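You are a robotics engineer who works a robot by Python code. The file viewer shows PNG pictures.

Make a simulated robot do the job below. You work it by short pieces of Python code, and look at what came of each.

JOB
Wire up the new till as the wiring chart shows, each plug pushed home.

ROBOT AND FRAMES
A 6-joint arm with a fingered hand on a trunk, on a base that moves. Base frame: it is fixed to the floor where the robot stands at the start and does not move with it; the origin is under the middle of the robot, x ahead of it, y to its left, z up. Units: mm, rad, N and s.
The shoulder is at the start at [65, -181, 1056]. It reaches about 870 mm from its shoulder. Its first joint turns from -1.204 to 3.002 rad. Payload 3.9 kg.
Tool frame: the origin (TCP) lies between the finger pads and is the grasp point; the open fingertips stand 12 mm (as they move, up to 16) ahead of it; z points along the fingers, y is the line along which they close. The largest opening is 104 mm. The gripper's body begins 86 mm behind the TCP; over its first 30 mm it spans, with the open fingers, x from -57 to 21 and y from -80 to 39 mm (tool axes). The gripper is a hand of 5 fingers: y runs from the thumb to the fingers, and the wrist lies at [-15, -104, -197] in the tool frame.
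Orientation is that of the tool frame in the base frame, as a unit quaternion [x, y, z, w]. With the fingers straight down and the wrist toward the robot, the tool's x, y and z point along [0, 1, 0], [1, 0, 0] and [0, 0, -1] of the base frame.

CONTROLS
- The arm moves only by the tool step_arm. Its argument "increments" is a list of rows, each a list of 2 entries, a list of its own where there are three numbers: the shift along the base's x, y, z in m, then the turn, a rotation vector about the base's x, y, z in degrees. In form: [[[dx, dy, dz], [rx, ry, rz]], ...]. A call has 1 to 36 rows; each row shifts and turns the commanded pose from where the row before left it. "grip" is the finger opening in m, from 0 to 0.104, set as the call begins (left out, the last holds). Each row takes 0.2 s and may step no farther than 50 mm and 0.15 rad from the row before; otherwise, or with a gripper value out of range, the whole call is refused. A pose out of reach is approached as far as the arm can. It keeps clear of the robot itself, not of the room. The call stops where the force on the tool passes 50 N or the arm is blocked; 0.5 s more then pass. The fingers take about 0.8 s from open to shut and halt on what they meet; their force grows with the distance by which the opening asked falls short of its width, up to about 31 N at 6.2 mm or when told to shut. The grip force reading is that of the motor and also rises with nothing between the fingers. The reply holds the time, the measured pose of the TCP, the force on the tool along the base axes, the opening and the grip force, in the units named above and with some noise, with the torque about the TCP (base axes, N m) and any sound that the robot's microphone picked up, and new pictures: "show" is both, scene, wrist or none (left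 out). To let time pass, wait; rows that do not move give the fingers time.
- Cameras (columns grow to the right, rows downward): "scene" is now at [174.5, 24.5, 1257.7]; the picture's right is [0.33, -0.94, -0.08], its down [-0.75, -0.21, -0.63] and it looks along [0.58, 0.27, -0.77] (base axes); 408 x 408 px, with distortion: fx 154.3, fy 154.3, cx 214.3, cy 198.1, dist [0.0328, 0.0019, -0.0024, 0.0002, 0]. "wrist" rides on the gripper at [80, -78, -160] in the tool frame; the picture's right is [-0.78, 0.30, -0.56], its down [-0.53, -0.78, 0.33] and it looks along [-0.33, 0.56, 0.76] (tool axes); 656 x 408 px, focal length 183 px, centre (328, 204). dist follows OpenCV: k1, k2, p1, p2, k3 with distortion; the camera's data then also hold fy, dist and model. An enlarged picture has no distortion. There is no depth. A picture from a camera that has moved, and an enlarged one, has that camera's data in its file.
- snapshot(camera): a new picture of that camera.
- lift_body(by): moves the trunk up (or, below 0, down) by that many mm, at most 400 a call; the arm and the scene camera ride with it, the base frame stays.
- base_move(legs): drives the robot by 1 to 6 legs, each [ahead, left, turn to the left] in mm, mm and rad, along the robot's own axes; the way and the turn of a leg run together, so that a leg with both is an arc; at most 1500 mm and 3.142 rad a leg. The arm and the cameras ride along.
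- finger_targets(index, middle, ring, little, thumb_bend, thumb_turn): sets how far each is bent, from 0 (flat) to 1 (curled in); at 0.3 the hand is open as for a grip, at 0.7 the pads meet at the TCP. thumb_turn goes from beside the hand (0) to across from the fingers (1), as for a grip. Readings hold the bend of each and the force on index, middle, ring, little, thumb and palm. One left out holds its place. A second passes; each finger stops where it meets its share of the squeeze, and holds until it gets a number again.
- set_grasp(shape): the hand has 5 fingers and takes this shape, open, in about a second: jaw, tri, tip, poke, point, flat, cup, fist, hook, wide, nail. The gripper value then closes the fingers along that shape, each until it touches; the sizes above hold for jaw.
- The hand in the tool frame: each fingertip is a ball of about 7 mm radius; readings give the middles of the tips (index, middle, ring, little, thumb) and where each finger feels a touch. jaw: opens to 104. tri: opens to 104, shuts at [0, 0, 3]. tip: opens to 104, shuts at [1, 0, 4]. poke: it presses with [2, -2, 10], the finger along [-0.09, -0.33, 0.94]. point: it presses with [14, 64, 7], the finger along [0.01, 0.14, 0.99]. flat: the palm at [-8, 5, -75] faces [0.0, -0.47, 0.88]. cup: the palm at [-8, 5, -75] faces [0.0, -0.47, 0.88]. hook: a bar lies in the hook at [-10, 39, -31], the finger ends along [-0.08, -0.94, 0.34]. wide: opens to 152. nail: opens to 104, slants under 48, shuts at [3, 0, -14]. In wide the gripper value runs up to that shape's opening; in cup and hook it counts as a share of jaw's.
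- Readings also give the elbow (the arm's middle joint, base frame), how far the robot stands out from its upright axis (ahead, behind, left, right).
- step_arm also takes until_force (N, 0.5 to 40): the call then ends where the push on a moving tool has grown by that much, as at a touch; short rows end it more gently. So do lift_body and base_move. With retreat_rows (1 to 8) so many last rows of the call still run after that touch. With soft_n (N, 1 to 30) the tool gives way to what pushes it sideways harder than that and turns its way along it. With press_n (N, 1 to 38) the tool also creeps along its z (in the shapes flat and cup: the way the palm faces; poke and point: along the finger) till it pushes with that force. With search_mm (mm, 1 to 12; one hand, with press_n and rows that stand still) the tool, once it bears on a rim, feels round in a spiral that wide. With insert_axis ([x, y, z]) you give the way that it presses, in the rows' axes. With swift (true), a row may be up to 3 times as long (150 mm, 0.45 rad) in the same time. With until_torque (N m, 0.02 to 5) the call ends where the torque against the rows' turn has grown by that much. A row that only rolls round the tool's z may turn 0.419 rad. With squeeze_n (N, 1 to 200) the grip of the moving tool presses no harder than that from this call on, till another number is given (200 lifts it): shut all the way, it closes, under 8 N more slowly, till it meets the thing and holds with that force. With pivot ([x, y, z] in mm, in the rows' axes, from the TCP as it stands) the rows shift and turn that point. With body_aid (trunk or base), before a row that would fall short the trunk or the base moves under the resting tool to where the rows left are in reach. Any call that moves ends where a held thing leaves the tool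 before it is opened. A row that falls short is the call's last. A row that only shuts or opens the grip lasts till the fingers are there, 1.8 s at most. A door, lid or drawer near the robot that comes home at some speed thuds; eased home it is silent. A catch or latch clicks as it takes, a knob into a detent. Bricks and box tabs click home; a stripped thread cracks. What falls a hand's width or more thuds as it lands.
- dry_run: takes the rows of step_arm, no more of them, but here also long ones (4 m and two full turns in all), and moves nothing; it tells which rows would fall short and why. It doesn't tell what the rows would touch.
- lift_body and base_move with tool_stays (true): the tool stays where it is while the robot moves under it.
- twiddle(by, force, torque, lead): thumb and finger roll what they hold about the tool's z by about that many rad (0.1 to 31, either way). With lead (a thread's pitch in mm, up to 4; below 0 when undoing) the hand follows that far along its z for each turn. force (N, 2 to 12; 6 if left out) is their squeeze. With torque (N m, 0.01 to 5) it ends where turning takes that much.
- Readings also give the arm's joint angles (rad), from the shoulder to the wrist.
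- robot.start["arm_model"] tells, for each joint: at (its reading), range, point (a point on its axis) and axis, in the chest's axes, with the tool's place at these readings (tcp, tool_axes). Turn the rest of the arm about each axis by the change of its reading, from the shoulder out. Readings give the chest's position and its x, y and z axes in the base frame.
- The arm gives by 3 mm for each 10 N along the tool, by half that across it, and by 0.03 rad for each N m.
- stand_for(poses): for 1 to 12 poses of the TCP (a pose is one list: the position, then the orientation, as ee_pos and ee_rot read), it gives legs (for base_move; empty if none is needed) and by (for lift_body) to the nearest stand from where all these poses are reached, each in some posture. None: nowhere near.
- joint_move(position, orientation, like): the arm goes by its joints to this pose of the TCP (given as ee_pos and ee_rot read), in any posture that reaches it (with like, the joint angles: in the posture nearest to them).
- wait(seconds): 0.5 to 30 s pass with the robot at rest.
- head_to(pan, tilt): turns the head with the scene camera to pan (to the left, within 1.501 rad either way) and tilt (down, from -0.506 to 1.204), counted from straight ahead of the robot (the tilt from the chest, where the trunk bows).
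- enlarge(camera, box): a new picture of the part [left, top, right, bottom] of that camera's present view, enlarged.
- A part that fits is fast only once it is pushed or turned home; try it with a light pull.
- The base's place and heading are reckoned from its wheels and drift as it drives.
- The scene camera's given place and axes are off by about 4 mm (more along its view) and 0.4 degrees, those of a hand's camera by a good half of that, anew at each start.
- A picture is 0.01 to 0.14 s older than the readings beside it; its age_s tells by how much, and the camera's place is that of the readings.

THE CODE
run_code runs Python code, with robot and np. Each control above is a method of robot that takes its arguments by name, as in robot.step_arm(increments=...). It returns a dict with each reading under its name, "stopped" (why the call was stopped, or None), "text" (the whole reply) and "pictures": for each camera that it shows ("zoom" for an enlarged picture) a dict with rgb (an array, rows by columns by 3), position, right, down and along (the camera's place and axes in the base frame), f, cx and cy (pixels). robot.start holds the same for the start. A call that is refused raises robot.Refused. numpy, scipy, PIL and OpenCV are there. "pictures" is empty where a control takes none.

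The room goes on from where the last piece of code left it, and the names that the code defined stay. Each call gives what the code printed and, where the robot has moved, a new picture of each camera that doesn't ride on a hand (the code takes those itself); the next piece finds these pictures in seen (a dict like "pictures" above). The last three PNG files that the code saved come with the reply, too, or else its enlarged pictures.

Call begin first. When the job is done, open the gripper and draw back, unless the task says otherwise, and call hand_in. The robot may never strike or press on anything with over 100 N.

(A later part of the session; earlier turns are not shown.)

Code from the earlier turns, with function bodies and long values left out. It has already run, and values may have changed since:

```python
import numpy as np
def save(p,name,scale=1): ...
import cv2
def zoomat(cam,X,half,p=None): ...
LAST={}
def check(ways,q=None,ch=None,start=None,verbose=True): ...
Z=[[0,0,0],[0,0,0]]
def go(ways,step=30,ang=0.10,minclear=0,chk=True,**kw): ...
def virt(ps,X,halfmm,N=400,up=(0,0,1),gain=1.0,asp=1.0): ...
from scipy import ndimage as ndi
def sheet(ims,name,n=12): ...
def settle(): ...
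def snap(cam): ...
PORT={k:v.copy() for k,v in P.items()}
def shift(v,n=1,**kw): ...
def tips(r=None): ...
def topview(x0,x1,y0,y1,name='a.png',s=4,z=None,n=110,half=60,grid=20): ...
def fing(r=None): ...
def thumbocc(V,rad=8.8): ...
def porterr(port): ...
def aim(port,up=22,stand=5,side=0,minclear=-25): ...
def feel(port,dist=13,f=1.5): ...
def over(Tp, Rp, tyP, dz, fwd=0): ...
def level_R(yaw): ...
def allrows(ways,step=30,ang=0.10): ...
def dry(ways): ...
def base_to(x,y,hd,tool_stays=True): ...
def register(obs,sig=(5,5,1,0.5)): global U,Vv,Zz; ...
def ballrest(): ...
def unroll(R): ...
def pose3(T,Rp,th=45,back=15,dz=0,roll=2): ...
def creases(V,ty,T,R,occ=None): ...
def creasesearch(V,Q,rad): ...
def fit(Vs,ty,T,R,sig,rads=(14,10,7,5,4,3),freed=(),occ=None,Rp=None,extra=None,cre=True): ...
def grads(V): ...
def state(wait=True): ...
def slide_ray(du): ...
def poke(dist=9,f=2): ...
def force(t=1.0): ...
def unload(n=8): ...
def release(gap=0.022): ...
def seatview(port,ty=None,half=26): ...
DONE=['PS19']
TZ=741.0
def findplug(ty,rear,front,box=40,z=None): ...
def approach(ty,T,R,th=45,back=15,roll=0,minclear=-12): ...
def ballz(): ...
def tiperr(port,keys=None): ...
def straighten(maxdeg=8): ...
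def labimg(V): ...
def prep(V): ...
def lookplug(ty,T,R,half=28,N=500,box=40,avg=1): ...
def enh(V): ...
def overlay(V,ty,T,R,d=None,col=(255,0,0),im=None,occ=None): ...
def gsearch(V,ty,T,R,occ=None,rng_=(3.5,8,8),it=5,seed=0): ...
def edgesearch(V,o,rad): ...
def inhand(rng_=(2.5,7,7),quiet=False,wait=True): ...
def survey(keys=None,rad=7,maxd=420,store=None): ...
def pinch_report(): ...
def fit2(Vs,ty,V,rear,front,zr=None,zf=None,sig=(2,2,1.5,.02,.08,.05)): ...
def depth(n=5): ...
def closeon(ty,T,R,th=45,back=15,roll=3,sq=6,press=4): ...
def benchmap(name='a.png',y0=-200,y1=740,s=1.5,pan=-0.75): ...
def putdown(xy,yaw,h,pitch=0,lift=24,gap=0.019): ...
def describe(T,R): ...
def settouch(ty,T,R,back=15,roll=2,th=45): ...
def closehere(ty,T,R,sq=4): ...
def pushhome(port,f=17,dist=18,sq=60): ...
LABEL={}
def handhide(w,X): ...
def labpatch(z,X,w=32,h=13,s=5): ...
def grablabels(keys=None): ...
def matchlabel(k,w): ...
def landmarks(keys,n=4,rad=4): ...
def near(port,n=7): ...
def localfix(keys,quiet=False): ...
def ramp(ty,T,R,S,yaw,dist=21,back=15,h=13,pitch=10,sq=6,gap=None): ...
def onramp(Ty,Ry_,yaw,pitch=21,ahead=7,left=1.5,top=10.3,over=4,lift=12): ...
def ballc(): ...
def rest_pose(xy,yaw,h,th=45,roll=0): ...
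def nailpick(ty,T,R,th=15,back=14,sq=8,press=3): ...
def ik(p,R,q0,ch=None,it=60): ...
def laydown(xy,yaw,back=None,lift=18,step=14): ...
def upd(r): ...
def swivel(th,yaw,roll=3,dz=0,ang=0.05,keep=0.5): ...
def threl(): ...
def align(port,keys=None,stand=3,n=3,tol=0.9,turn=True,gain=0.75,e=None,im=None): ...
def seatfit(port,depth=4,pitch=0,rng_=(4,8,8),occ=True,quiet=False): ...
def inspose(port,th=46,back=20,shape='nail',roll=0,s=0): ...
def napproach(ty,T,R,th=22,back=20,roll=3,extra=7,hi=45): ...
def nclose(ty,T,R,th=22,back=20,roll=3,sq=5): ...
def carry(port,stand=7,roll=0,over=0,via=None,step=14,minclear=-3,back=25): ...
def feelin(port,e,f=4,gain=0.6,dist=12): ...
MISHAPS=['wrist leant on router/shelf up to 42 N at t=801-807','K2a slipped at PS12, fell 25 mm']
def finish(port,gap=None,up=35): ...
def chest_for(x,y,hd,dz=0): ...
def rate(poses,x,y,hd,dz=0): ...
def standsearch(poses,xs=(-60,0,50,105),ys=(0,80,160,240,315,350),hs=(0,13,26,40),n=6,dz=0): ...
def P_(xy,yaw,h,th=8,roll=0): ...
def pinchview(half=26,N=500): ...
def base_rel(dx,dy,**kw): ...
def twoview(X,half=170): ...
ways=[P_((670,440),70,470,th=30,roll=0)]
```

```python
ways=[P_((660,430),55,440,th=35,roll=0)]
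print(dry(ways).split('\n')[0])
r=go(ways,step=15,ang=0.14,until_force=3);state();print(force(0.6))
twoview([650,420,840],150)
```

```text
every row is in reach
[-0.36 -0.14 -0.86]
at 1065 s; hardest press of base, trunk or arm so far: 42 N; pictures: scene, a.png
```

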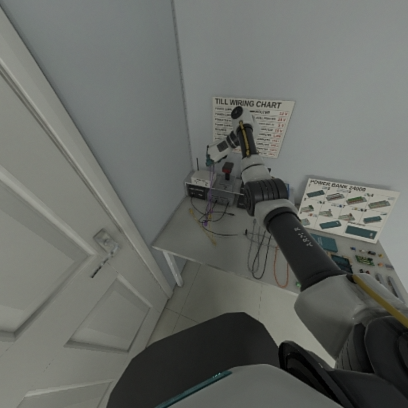

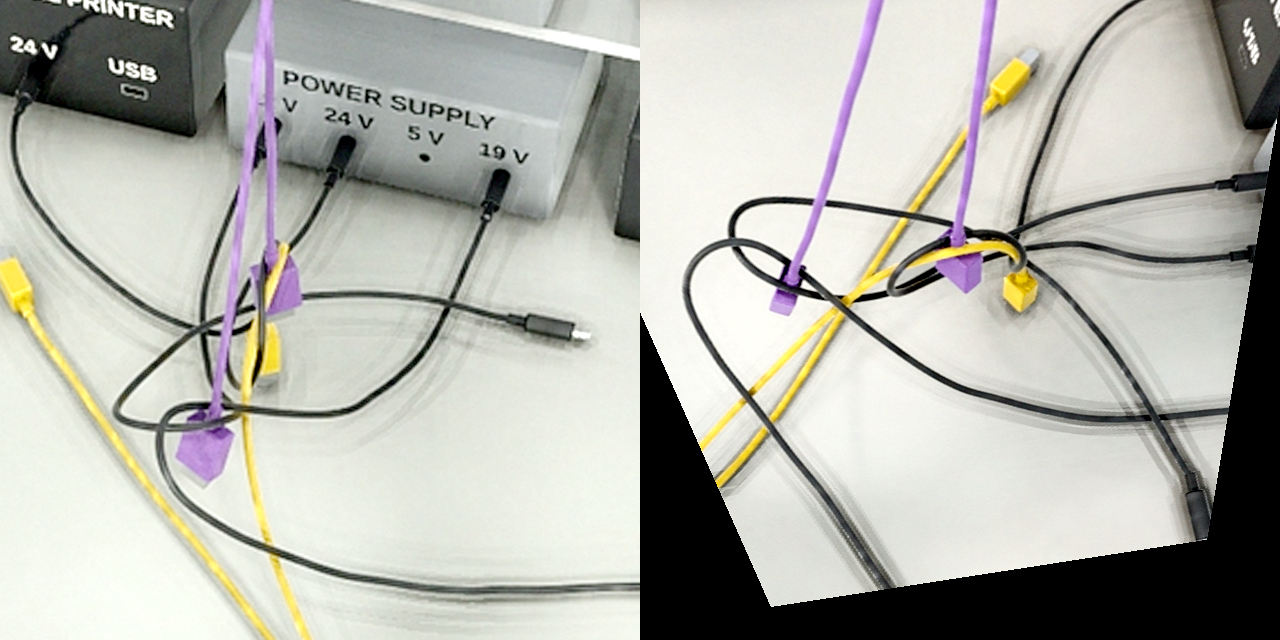

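```python
go([P_((630,420),20,440,th=35,roll=0)],step=15,ang=0.14)
def rows_(vs): return [[[v[0]/1000,v[1]/1000,v[2]/1000],[0,0,0]] for v in vs]
vs=[(0,30,60),(0,-60,-100),(0,60,100),(0,-60,-100),(0,60,100),(0,-60,-100),(0,30,40),(0,0,0),(0,0,0)]
print(robot.dry_run(increments=rows_(vs))['text'].split('\n')[0])
r=upd(robot.step_arm(increments=rows_(vs),swift=True));upd(robot.wait(seconds=2));state();print(force(0.6))
twoview([630,410,840],150)
```

```text
every row is in reach
[-0.17  0.13 -0.55]
at 1072 s; hardest press of base, trunk or arm so far: 42 N; pictures: scene, a.png
```

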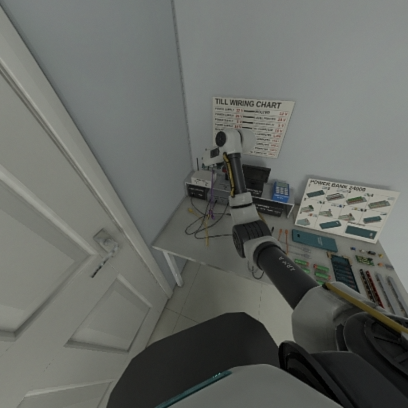

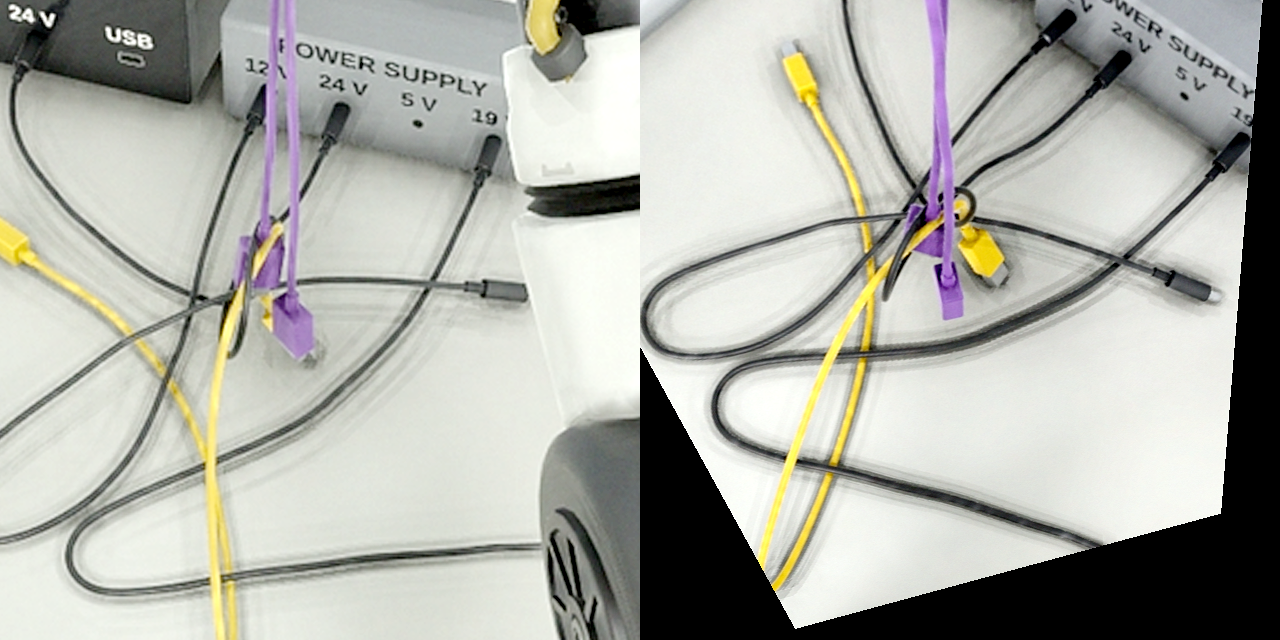

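```python
vs=[(15,30,65),(-20,-60,-110),(20,60,110),(-20,-60,-110),(20,60,110),(-20,-60,-110),(5,30,45),(0,0,0),(0,0,0)]
print(robot.dry_run(increments=rows_(vs))['text'].split('\n')[0])
r=upd(robot.step_arm(increments=rows_(vs),swift=True));upd(robot.wait(seconds=2));state();print(force(0.6))
twoview([630,410,840],130)
benchmap('b.png',y0=100,y1=740,s=1.6,pan=-0.3)
```

```text
every row is in reach
[-0.5  -0.   -0.57]
at 1079 s; hardest press of base, trunk or arm so far: 42 N; pictures: scene, a.png, b.png
```

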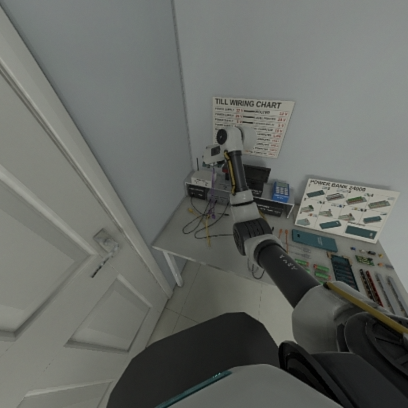

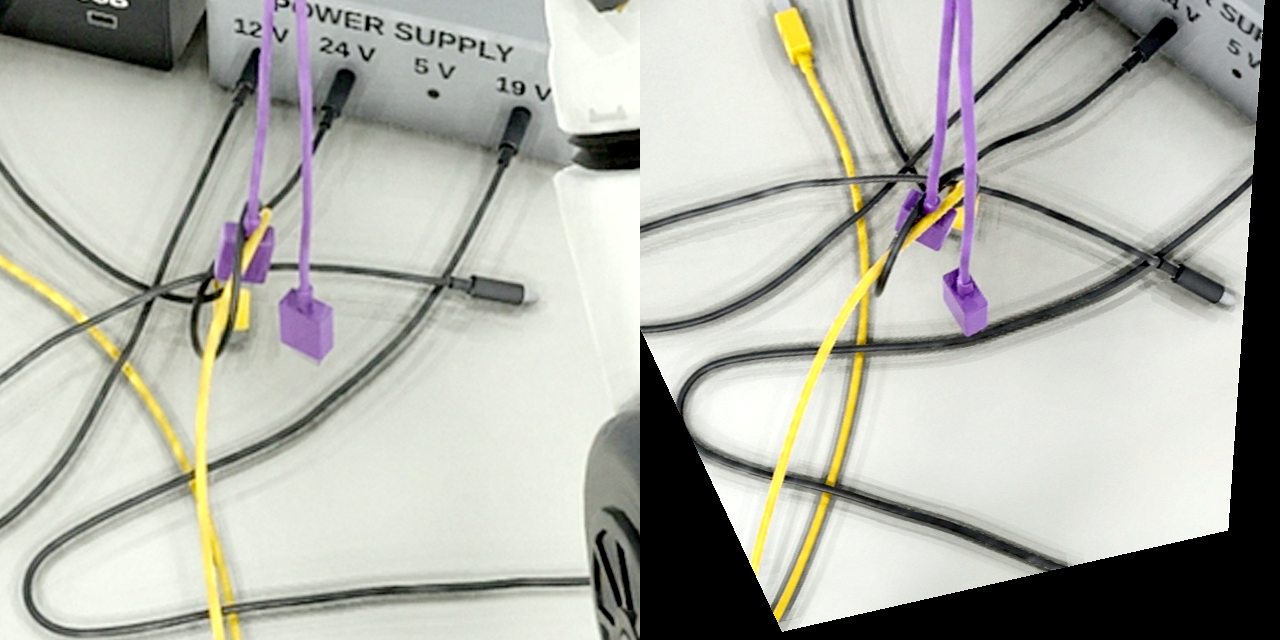

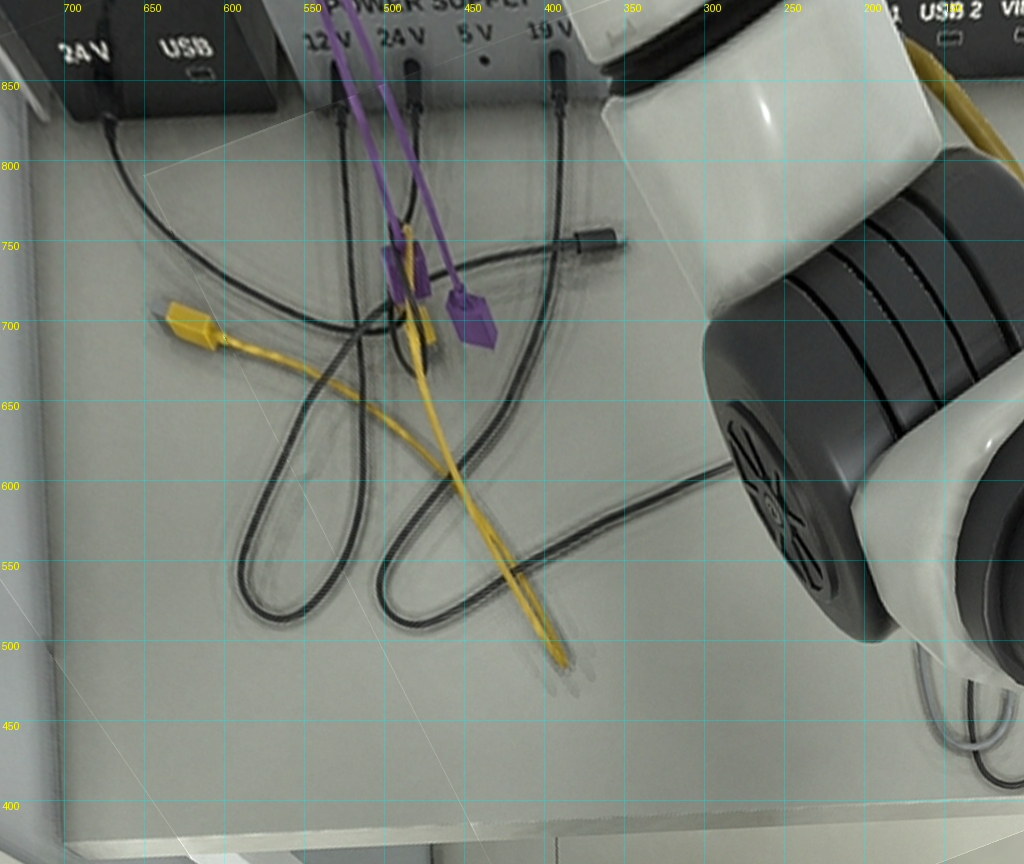

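```python
ways=[P_((610,380),-55,450,th=35,roll=0)]
print(dry(ways).split('\n')[0])
go(ways,step=15,ang=0.14,until_force=3)
vs=[(30,15,65),(-60,-20,-110),(60,20,110),(-60,-20,-110),(60,20,110),(-60,-20,-110),(30,5,45),(0,0,0),(0,0,0)]
t=robot.dry_run(increments=rows_(vs))['text'].split('\n')[0];print(t)
if 'every row' in t: r=upd(robot.step_arm(increments=rows_(vs),swift=True));upd(robot.wait(seconds=2))
state();print(force(0.6))
twoview([615,390,840],150)
```

```text
every row is in reach
would fall short: row 2, 4, 6 (row 2: the arm would meet the robot's body; short by 25.0 mm and 0.0 rad; another posture of the arm reaches the last pose; with body_aid the robot looks for a place from which the rows are in reach)
[ 0.17  0.03 -0.94]
at 1084 s; hardest press of base, trunk or arm so far: 42 N; pictures: scene, a.png
```

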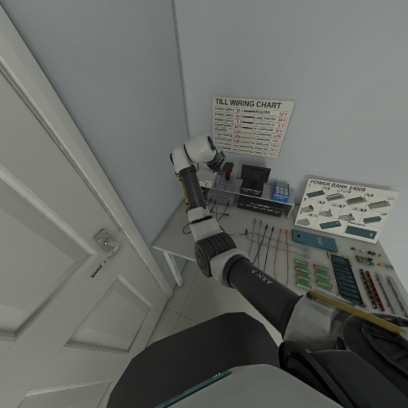

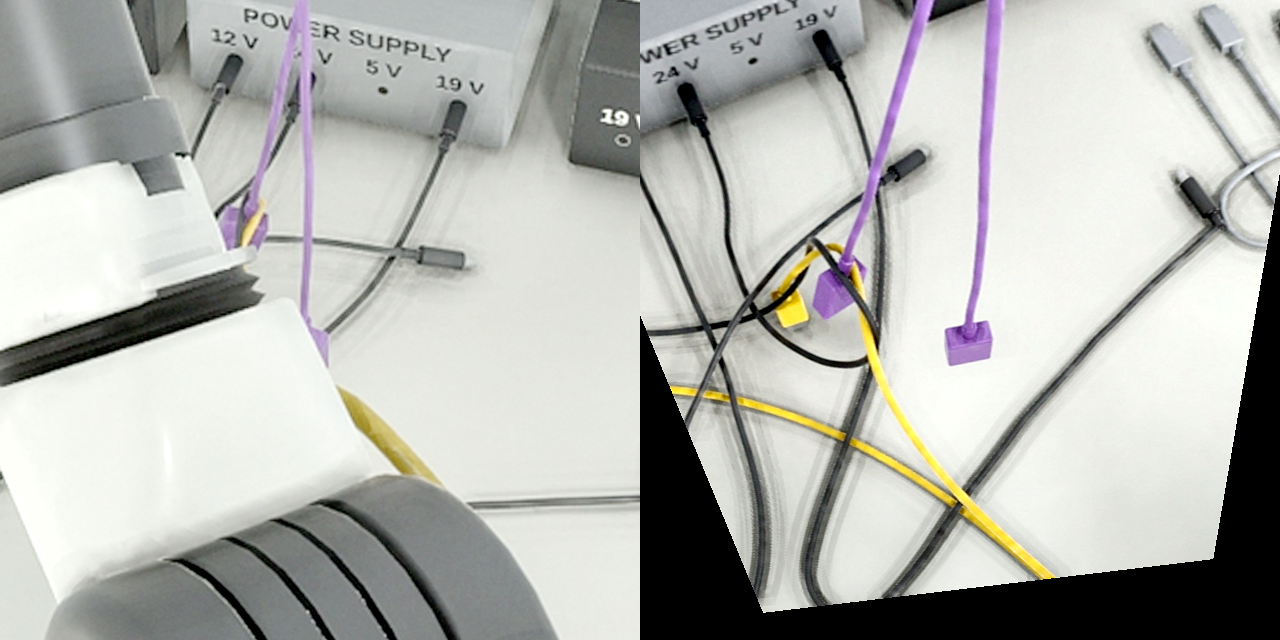

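```python
ways=[P_((645,370),-55,460,th=35,roll=0)]
go(ways,step=15,ang=0.14,until_force=3)
vs=[(10,-10,70),(20,-45,-115),(-20,45,115),(20,-45,-115),(-20,45,115),(20,-45,-115),(-30,55,45),(0,0,0),(0,0,0)]
t=robot.dry_run(increments=rows_(vs))['text'].split('\n')[0];print(t)
if 'every row' in t: r=upd(robot.step_arm(increments=rows_(vs),swift=True));upd(robot.wait(seconds=2))
state();print(force(0.6))
twoview([640,390,840],150)
```

```text
every row is in reach
[ 0.34 -0.36 -0.12]
at 1093 s; hardest press of base, trunk or arm so far: 42 N; pictures: scene, a.png
```

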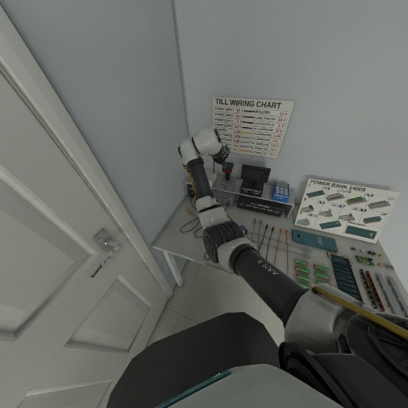

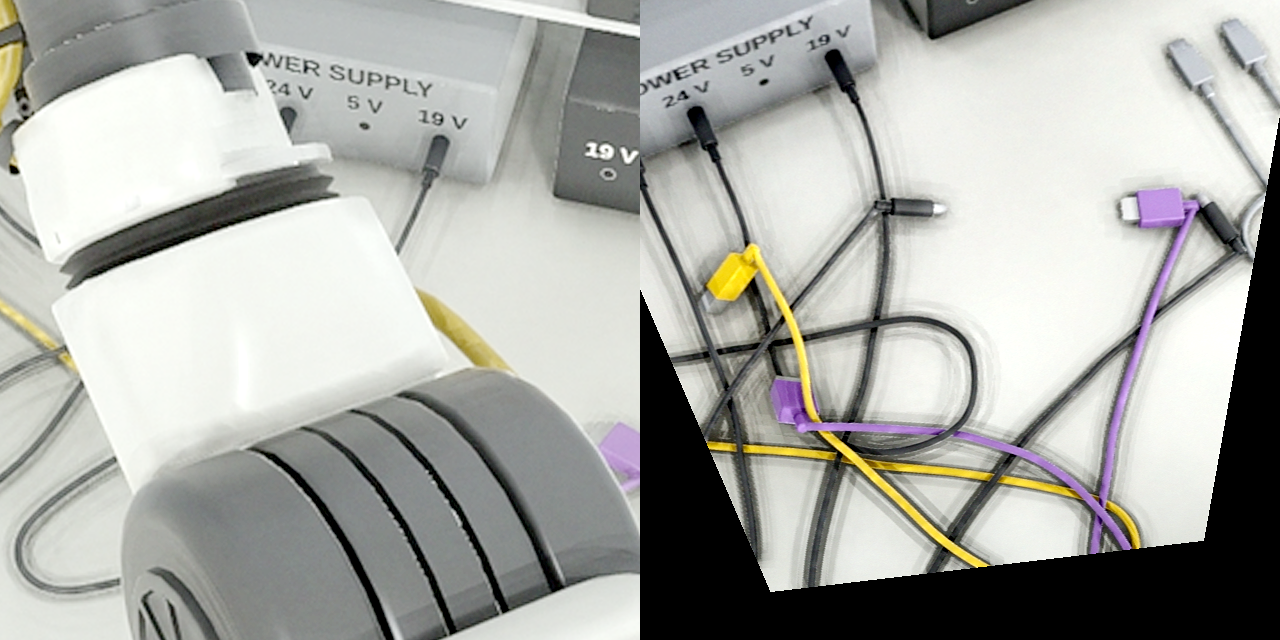

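```python
MISHAPS.append('purple cable slipped from the nails while I shook it free (t=1090), fell on the bench (plugs from ~10 cm)')
ways=[P_((620,200),-10,330,th=25,roll=0),P_((600,-20),-10,300,th=25,roll=0)]
print(dry(ways).split('\n')[0],check(ways))
base_rel(60,30)
go(ways[:1],step=30,ang=0.14);state()
save(snap('wrist'),'w.png',1.5)
benchmap('b.png',y0=-60,y1=740,s=1.7,pan=-0.4)
```

```text
IK fail at [ 618.4    88.52 1043.87] [-0.17  1.26  0.    2.01  1.03 -0.8  -0.38] None
would fall short: row 4, 5 (row 4: the arm can't take that pose from this posture; short by 30.0 mm and 0.0 rad; the last pose is in reach with the trunk moved by -400.0 mm; with body_aid the robot looks for a place from which the rows are in reach) None
[52.6, 204.6, 0.663] [716.4, 392.6, 1184.3] [-0.2, 0.6, 0.4]
at 1101 s; hardest press of base, trunk or arm so far: 42 N; pictures: scene, w.png, b.png
```

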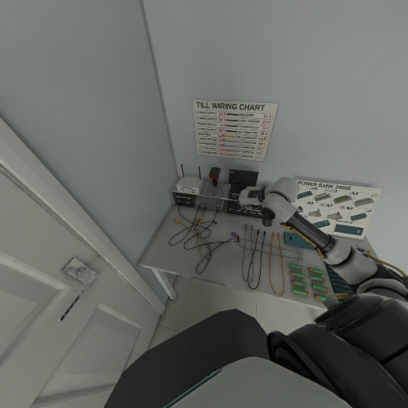

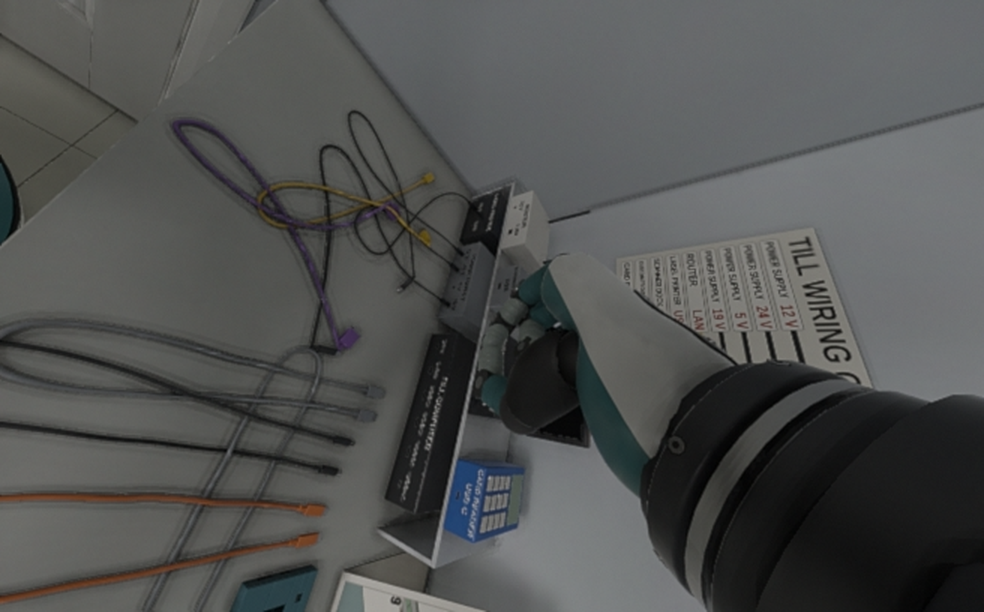

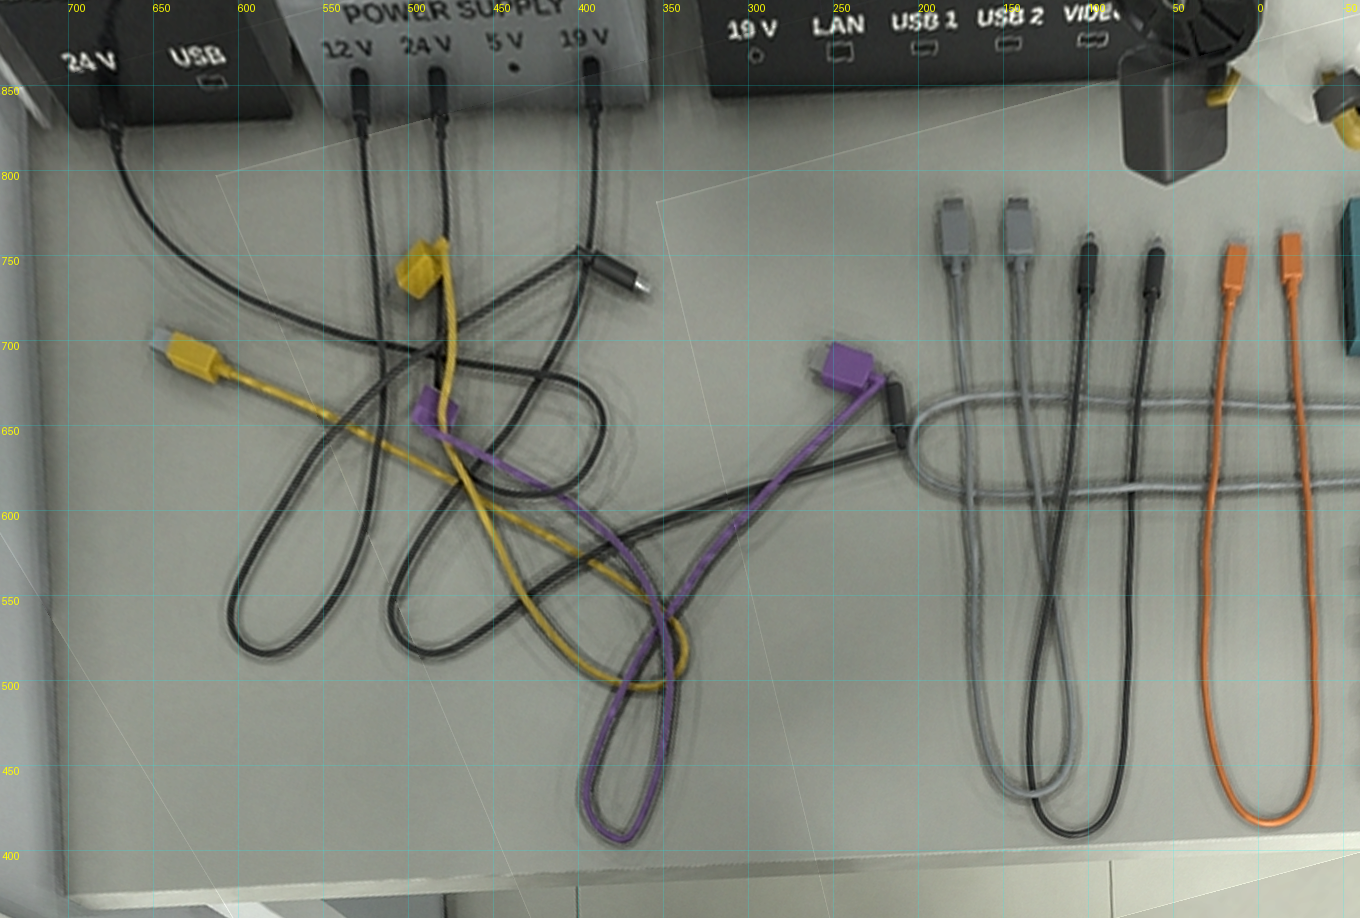

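```python
print(LAST['trunk travel left (down, up)'],LAST['chest position'],LAST['chest axes'])
r=upd(robot.lift_body(by=-185));print(r['ee_pos'],r['trunk travel left (down, up)'],r['chest position'],r['chest axes'])
poses=[inspose('T19'),inspose('T19',th=53),inspose('TLAN'),P_((655,212),5,7.5,th=22),P_((655,212),5,7.5,th=53),P_((690,240),60,7.5,th=30)]
o=standsearch(poses,xs=(-20,20,60,105),ys=(120,180,240,300),hs=(15,22,30,38),n=10)
```

```text
[-445.0, 12.0] [31.4, 181.2, 1341.9] [[0.787, 0.6169, -0.0007], [-0.6169, 0.787, 0.0036], [0.0028, -0.0024, 1.0]]
[626.4, 197.8, 864.4] [-260.0, 197.0] [53.2, 199.0, 1156.0] [[0.7826, 0.614, -0.1024], [-0.617, 0.787, 0.0035], [0.0827, 0.0604, 0.9947]]
[(np.float64(0.32), 105, 180, 38), (np.float64(0.3), 60, 180, 38), (np.float64(0.29), 20, 180, 38), (np.float64(0.25), 20, 120, 38), (np.float64(0.23), 105, 240, 30), (np.float64(0.22), 60, 120, 38), (np.float64(0.2), 60, 240, 30), (np.float64(0.2), 20, 240, 38), (np.float64(0.18), 60, 300, 30), (np.float64(0.17), 105, 120, 38)]
at 1106 s; hardest press of base, trunk or arm so far: 42 N; pictures: scene
```

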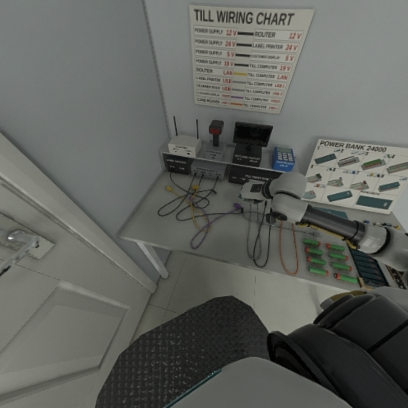

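```python
base_to(70,170,38,tool_stays=False)
upd(robot.set_grasp(shape='tip'));upd(robot.step_arm(increments=[Z]*2,grip=0.02))
ways=[P_((720,370),3,90,th=40)];print(dry(ways).split('\n')[0]);go(ways,minclear=10);settle();state()
ob=[];ims,out=survey(keys=[k for k in PORT if k not in DONE],store=ob,maxd=480,rad=9);print(out)
sheet(ims,'a.png');save(snap('wrist'),'w.png',1.5)
```

```text
[68.7, 168.0, 0.662] [-0.173, 1.257, 0.0, 2.288, 0.773, -0.913, -0.068] [408.0, -196.9, 1043.5] [644.4, 162.5, 864.6]
every row is in reach
{'PUSB': array([-0.  ,  2.73, -1.71]), 'PS5': array([ 0.  ,  1.1 , -1.84]), 'T19': array([ 0.  , -0.15, -1.91]), 'TLAN': array([-0.  , -0.58, -1.95]), 'D5': array([ 0.  , -0.38, -0.78])}
at 1117 s; hardest press of base, trunk or arm so far: 42 N; pictures: scene, a.png, w.png
```

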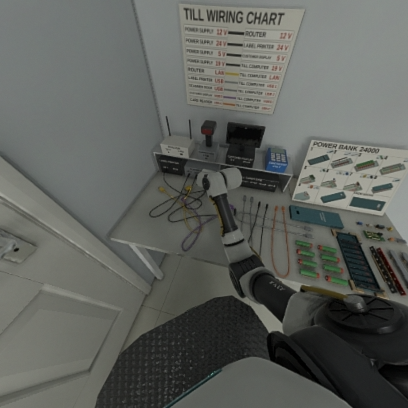

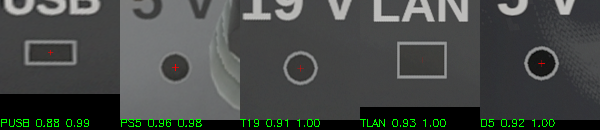

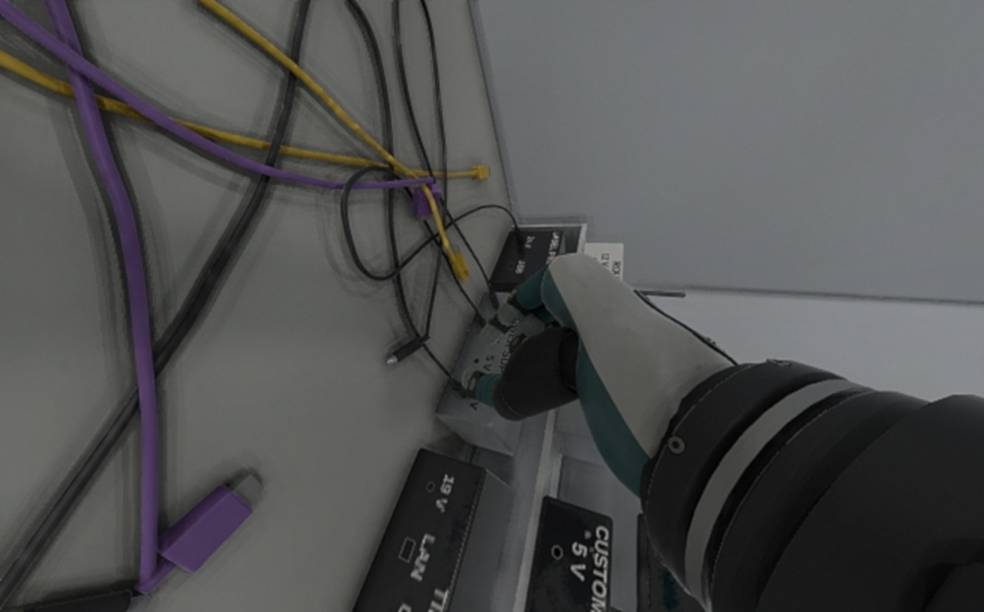

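```python
ways=[P_((740,265),3,75,th=40)];print(dry(ways).split('\n')[0]);go(ways,minclear=10);settle();state()
ims,out=survey(keys=[k for k in PORT if k not in DONE],store=ob,maxd=480,rad=9);print(out)
register(ob)
grablabels();print(list(LABEL))
topview(600,790,120,320,'a.png',s=4.5)
save(snap('wrist'),'w.png',1.5)
```

```text
every row is in reach
{'PS5': array([ 0.  ,  3.12, -0.29]), 'TLAN': array([ 0.  ,  1.13, -0.32]), 'TU1': array([ 0.  ,  0.65, -0.33]), 'TU2': array([-0.  ,  0.19, -0.35]), 'RLAN': array([-0.  ,  4.63,  1.13]), 'DV': array([0.  , 0.78, 0.92])}
register [-2.95  0.15  0.48  0.06] rms 2.3894239115535734 11
too few
['PUSB', 'PS12', 'PS24', 'PS5', 'P24', 'R12', 'RLAN', 'PS19', 'T19']
at 1119 s; hardest press of base, trunk or arm so far: 42 N; pictures: scene, a.png, w.png
```

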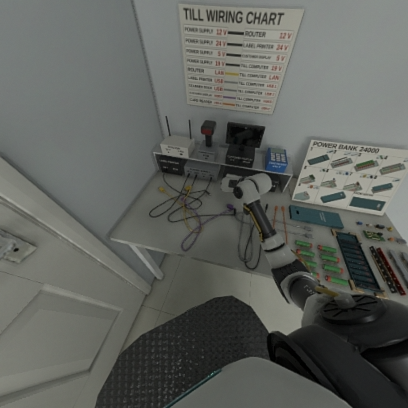

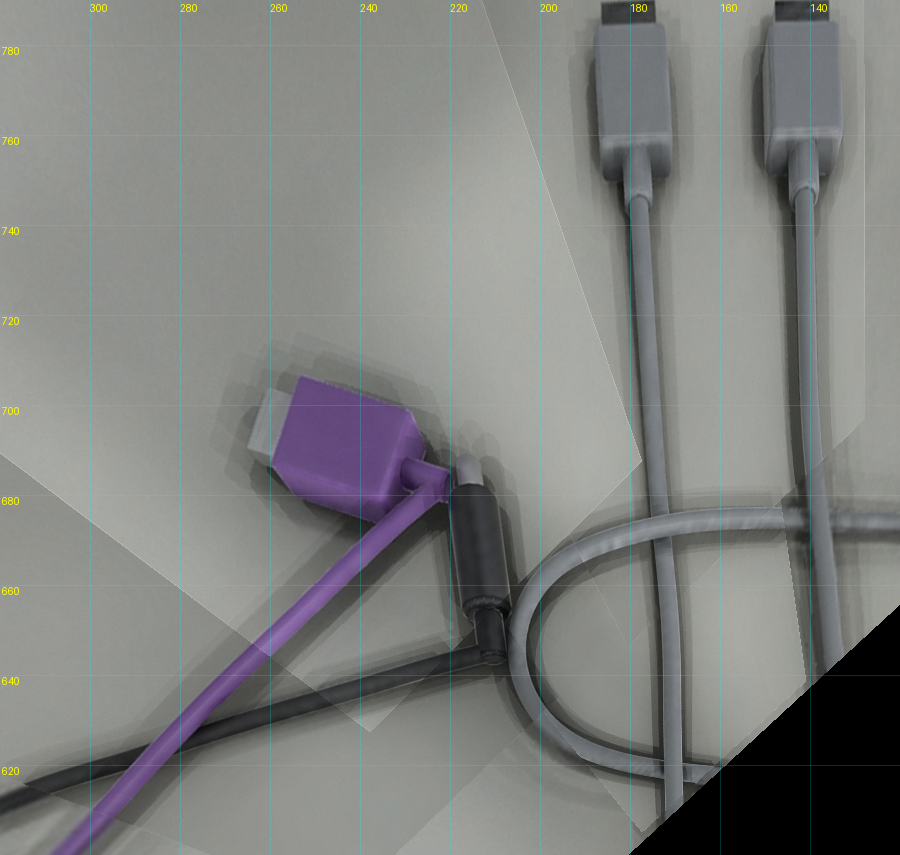

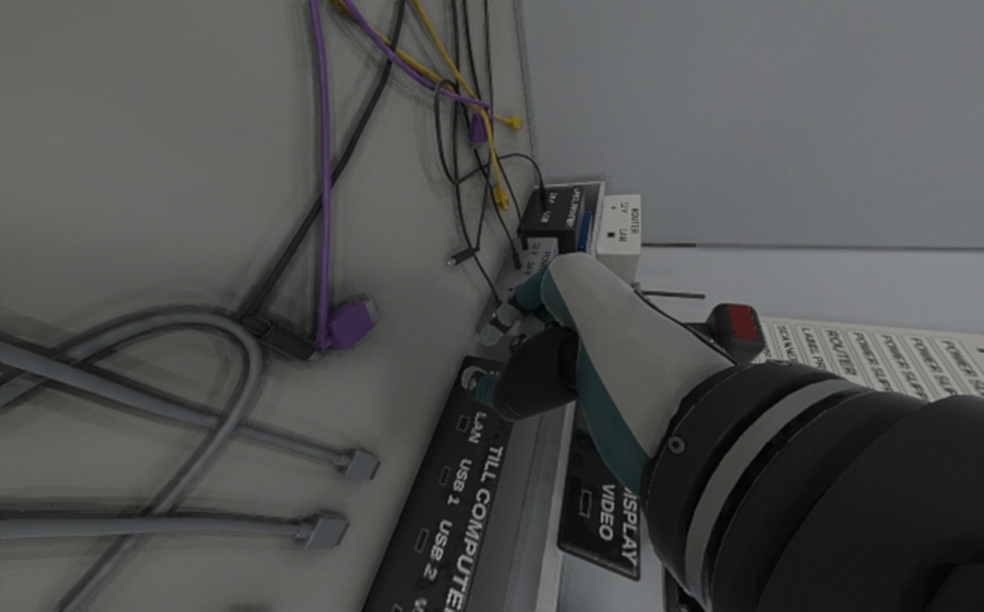

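```python
ways=[P_((730,540),15,95,th=25)];print(dry(ways).split('\n')[0],check(ways))
base_rel(10,90)
ways=[P_((730,540),15,95,th=25)];print(dry(ways).split('\n')[0],check(ways))
go(ways,minclear=10);settle();state()
topview(600,800,340,560,'a.png',s=4.5,z=TZ+10)
save(snap('wrist'),'w.png',1.5)
S=snap('scene');save(zoomat('scene',[700,480,750],30,S),'b.png',1.6)
```

```text
check: clear (63.2, 'elbow', 'table') margin 0.31 q6 1.18 q [ 1.12 -0.09  0.    0.8   0.38 -1.18 -1.28]
every row is in reach ((63.2, 'elbow', 'table'), np.float64(0.30688011417849753), array([ 1.12, -0.09,  0.  ,  0.8 ,  0.38, -1.18, -1.28]))
[79.1, 260.3, 0.664] [749.7, 356.8, 817.0] [0.5, 0.5, 0.1]
check: clear (61.7, 'elbow', 'table') margin 0.43 q6 1.23 q [ 0.85  0.03  0.    1.31  0.47 -1.43 -1.24]
every row is in reach ((61.7, 'elbow', 'table'), np.float64(0.42868902901333233), array([ 0.85,  0.03,  0.  ,  1.31,  0.47, -1.43, -1.24]))
at 1123 s; hardest press of base, trunk or arm so far: 42 N; pictures: scene, a.png, w.png, b.png
```

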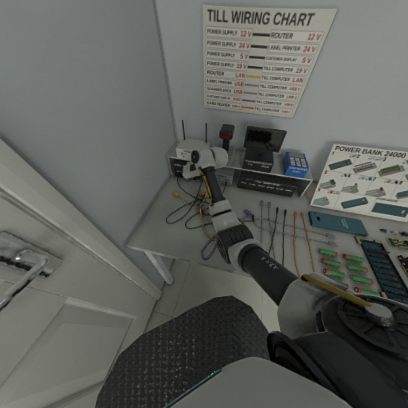

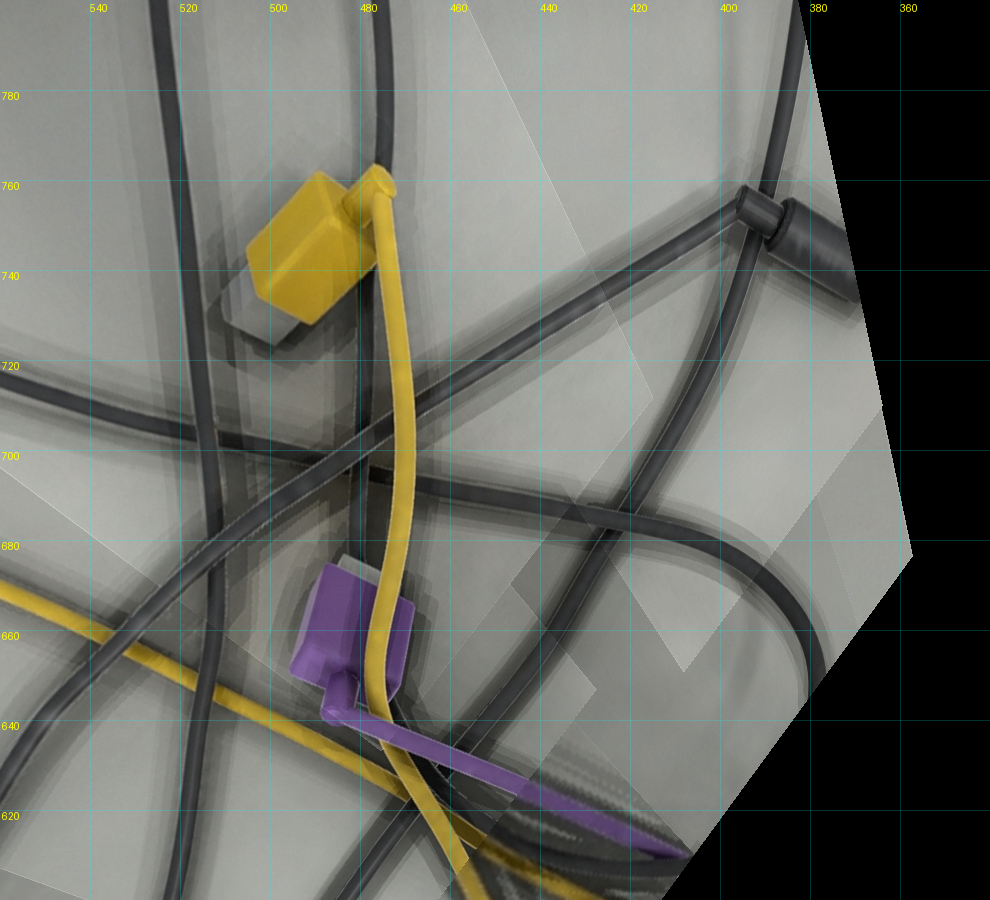

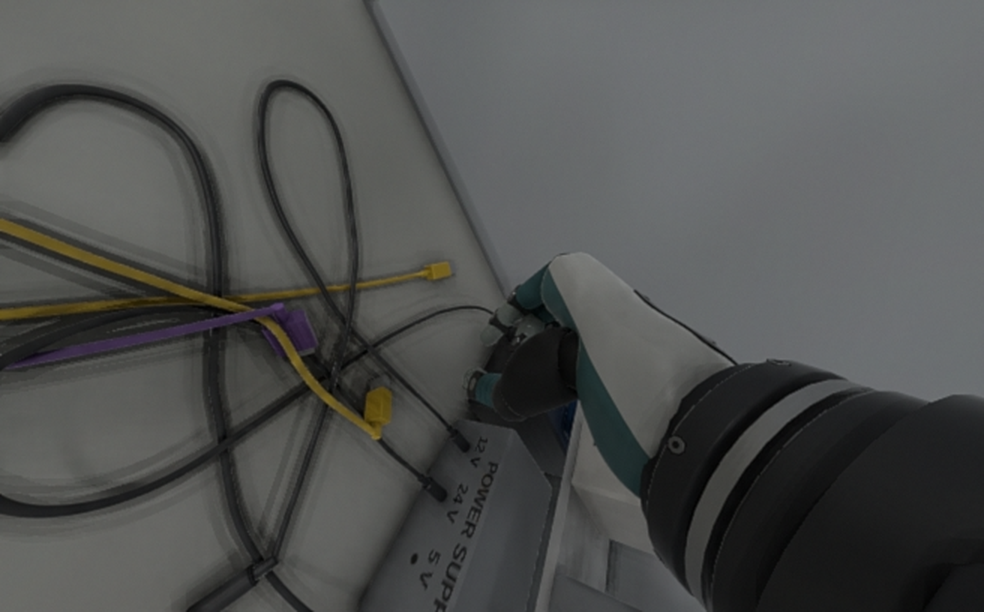

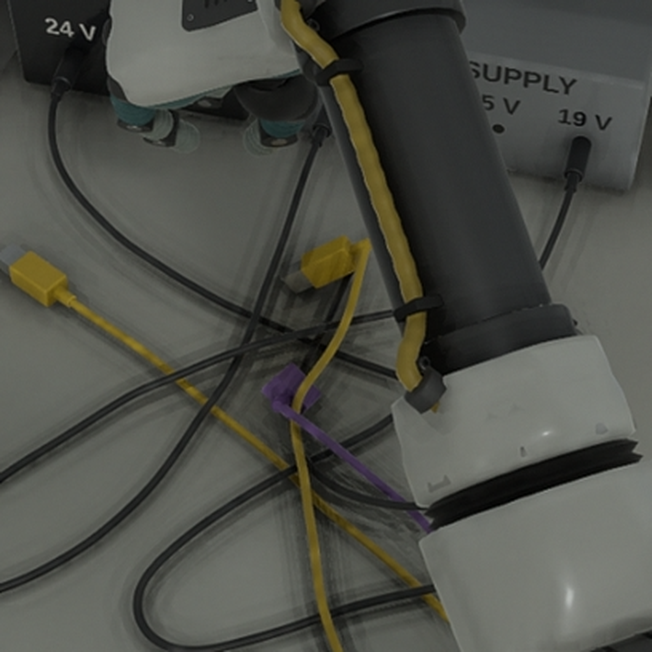

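```python
def projN(p,P):
    d=P-p['position'];c=d@p['along'];return p['cx']+p['f']*(d@p['right'])/c,p['cy']+p['f']*(d@p['down'])/c
def colmask(im,col):
    f=im.astype(np.float32)+8;r,g,b=f[...,0],f[...,1],f[...,2]
    if col=='y': m=(np.minimum(r,g)-b)/(r+g+b)>0.10
    elif col=='p': m=(np.minimum(r,b)-g)/(r+g+b)>0.03
    elif col=='o': m=(r-np.maximum(g,b))/(r+g+b)>0.12
    else:
        l=f.mean(-1);m=l<0.62*ndi.median_filter(cv2.resize(l,None,fx=.25,fy=.25),31).repeat(4,0).repeat(4,1)[:l.shape[0],:l.shape[1]]
    dt=ndi.distance_transform_edt(m);return dt
def cordat(views,col,X,dirv,span=14,zr=(0,35)):
    # best point of a cord in the plane through X normal to dirv
    dirv=np.asarray(dirv,float)/np.linalg.norm(dirv);l=np.cross([0,0,1],dirv);l/=np.linalg.norm(l)
    A,Hh=np.meshgrid(np.arange(-span,span,0.25),np.arange(zr[0],zr[1],0.25));P=np.array([X[0],X[1],TZ])+A[...,None]*l+Hh[...,None]*np.array([0,0,1.]);s=1
    for v in views:
        dt=colmask(v['rgb'],col);u,w_=projN(v,P);mm=np.linalg.norm(np.r_[X[:2],TZ]-v['position'])/v['f']
        s=s*np.minimum(ndi.map_coordinates(dt,[w_,u],order=1)*mm,2.3)
    s=ndi.gaussian_filter(s,2);i=np.unravel_index(s.argmax(),s.shape);return P[i],s.max()
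state();X=np.array([720,472,TZ+18.]);v1=zoomat('wrist',X,40)
go([P_((690,425),5,85,th=25)],minclear=10);settle();state();v2=zoomat('wrist',X,40)
for x in (690,705,720,735): print(x,cordat([v1,v2],'y',[x,470],[1,0,0]))
sheet([v1['rgb'],v2['rgb']],'a.png')
```

```text
690 (array([690.  , 465.5 , 770.75]), np.float64(4.619043059168766))
705 (array([705. , 465.5, 772.5]), np.float64(4.605516556892062))
720 (array([720.  , 483.75, 774.25]), np.float64(5.289999999999999))
735 (array([735.  , 483.75, 757.5 ]), np.float64(5.289999999999999))
at 1126 s; hardest press of base, trunk or arm so far: 42 N; pictures: scene, a.png
```

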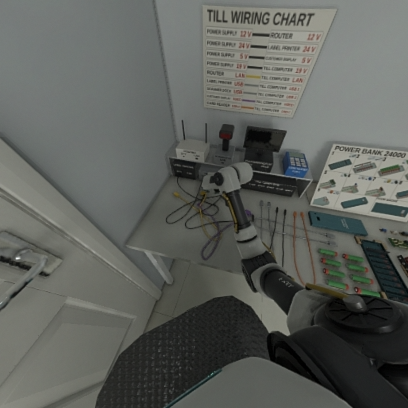

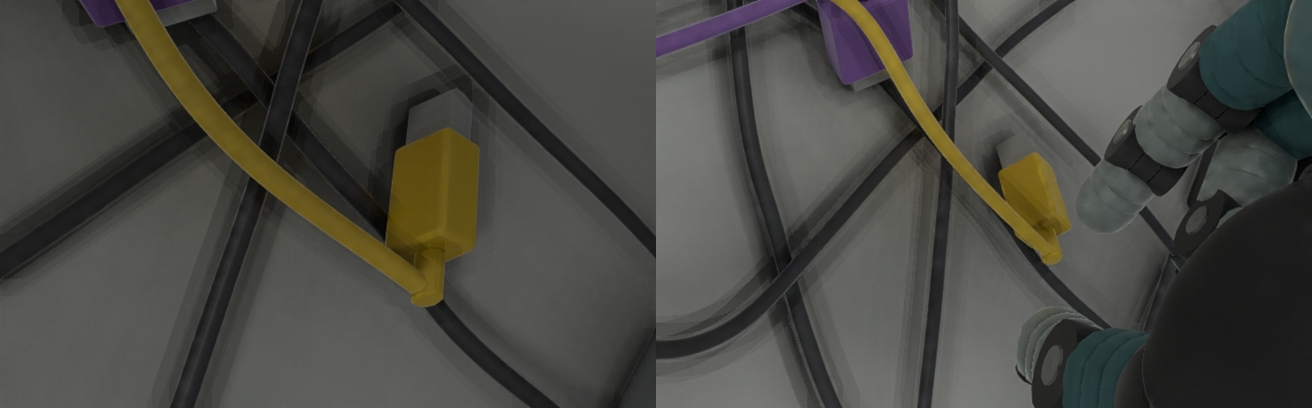

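```python
def cordgrab(X,yaw,th=12,dz=3,gap=0.012,sq=20,roll=5,hi=35):
    if LAST['shape']!='nail':upd(robot.set_grasp(shape='nail'))
    upd(robot.step_arm(increments=[Z],grip=gap));h=max(7.5,X[2]-TZ+dz);pa,Ra=rest_pose(X[:2],yaw,h,th=th,roll=roll)
    pa=pa-Ra[:,2]*0+(-(Ra[:,2]*[1,1,0])*min(6,h-(X[2]-TZ)))
    t=dry([(pa+[0,0,hi],Ra),(pa,Ra)]).split('\n')[0]
    if 'every row' not in t: raise RuntimeError(t)
    c=check([(pa+[0,0,hi],Ra),(pa,Ra)],verbose=False)
    if c is None or (c[0][0]<4 and c[0][2]!='table'): raise RuntimeError('tight %s'%(c,))
    go([(pa+[0,0,hi],Ra),(pa+[0,0,12],Ra)],minclear=-3);settle();state()
    if h>9:
        go((pa-Ra[:,1]*tips().mean(0)[1],Ra),chk=False,step=5);upd(robot.step_arm(increments=[Z]*4,grip=0.0,squeeze_n=sq))
    else:
        go((pa+[0,0,4]-Ra[:,1]*tips().mean(0)[1],Ra),chk=False);shift([0,0,-9],9,until_force=2.5)
        upd(robot.step_arm(increments=[Z]*2,press_n=3,insert_axis=[0,0,-1]))
        upd(robot.step_arm(increments=[Z]*4,grip=0.0,squeeze_n=8,press_n=3,insert_axis=[0,0,-1]));shift([0,0,5],4)
        upd(robot.step_arm(increments=[Z],grip=0.0,squeeze_n=sq))
    state();fing();return pinchview(32)
im0=cordgrab(np.array([712,466.3,772.]),3)
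shift([0,0,20],3);go([P_((720,430),0,62,th=12,roll=5)],step=10,until_force=3);state()
sheet([im0,pinchview(60)],'a.png');save(snap('wrist'),'w.png',1.5)
```

```text
t 1135.5 gap 0.1 gf 20.1 ff [0.0, 0.0, 0.1, 0.1, 0.1, 0.0] tips [[3.8, 5.0, -11.8], [1.9, -7.6, -14.4]] touch None None
Traceback (most recent call last):
  File "code186", line 19, in <module>
    im0=cordgrab(np.array([712,466.3,772.]),3)
  File "code186", line 18, in cordgrab
    state();fing();return pinchview(32)
                          ~~~~~~~~~^^^^
  File "code164", line 9, in pinchview
    p,Rm=pose();X=p+Rm@tips().mean(0);return enh(prep(virt(zoomat('wrist',X,40),X,half,N)))
                                                      ~~~~^^^^^^^^^^^^^^^^^^^^^^^^^^^^^^^
  File "code17", line 18, in virt
    out[m]=cv2.remap(np.asarray(p['rgb'],np.uint8),u,v,cv2.INTER_CUBIC)[m]
           ~~~~~~~~~^^^^^^^^^^^^^^^^^^^^^^^^^^^^^^^^^^^^^^^^^^^^^^^^^^^
cv2.error: OpenCV(4.12.0) /io/opencv/modules/imgproc/src/imgwarp.cpp:1821: error: (-215:Assertion failed) ((map1.type() == CV_32FC2 || map1.type() == CV_16SC2) && map2.empty()) || (map1.type() == CV_32FC1 && map2.type() == CV_32FC1) in function 'remap'
at 1135 s; hardest press of base, trunk or arm so far: 42 N; pictures: scene, 2684_zoom.png
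```

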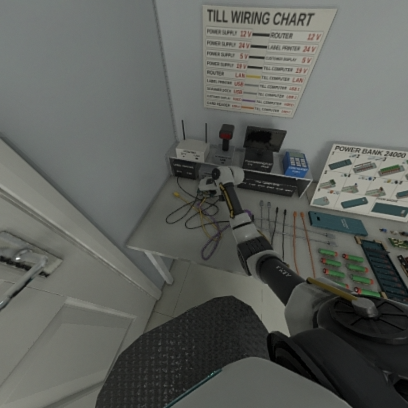

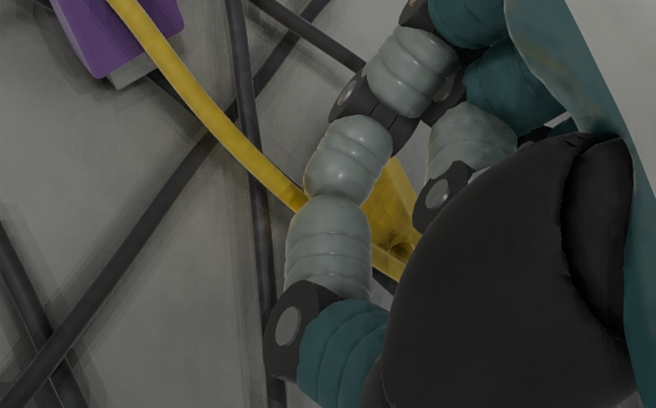

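```python
import linecache,re
def findsrc(name):
    out=[]
    for fn,ent in linecache.cache.items():
        if fn.startswith('code') and len(ent)>2:
            s=''.join(ent[2]);m=re.search(r'^def %s\(.*?(?=^\S)'%name,s+'\nx',re.S|re.M)
            if m: out.append((fn,m.group(0)))
    return out
for fn,s in findsrc('projN'): print(fn,s)
for n in ('colmask','cordat','cordgrab','pinchview','twoview','rows_','base_rel','P_','rate','standsearch','chest_for','finish','seatfit','swivel','threl','napproach','nclose','inspose'): print(n,[f for f,s in findsrc(n)])
```

```text
code7 def projN(p,X):
    d=X-p['position']
    c0,c1,c2=d@p['right'],d@p['down'],d@p['along']
    c2=np.where(c2>1e-6,c2,1e-6)
    x,y=c0/c2,c1/c2
    if 'dist' in p and p['dist'] is not None:
        k1,k2,p1,p2,k3=p['dist'];r2=x*x+y*y;s=1+k1*r2+k2*r2*r2+k3*r2**3
        x,y=x*s+2*p1*x*y+p2*(r2+2*x*x),y*s+p1*(r2+2*y*y)+2*p2*x*y
    return (p['cx']+p['f']*x).astype(np.float32),(p['cy']+p.get('fy',p['f'])*y).astype(np.float32)

code185 def projN(p,P):
    d=P-p['position'];c=d@p['along'];return p['cx']+p['f']*(d@p['right'])/c,p['cy']+p['f']*(d@p['down'])/c

colmask ['code185']
cordat ['code185']
cordgrab ['code186']
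pinchview ['code164']
twoview ['code172']
rows_ ['code176']
base_rel ['code167']
P_ ['code161']
rate ['code159']
standsearch ['code159']
chest_for ['code159']
finish ['code156']
seatfit ['code135']
swivel ['code126']
threl ['code126']
napproach ['code142']
nclose ['code142']
inspose ['code140']
at 1135 s; hardest press of base, trunk or arm so far: 42 N; pictures: none, as the robot has not moved
```

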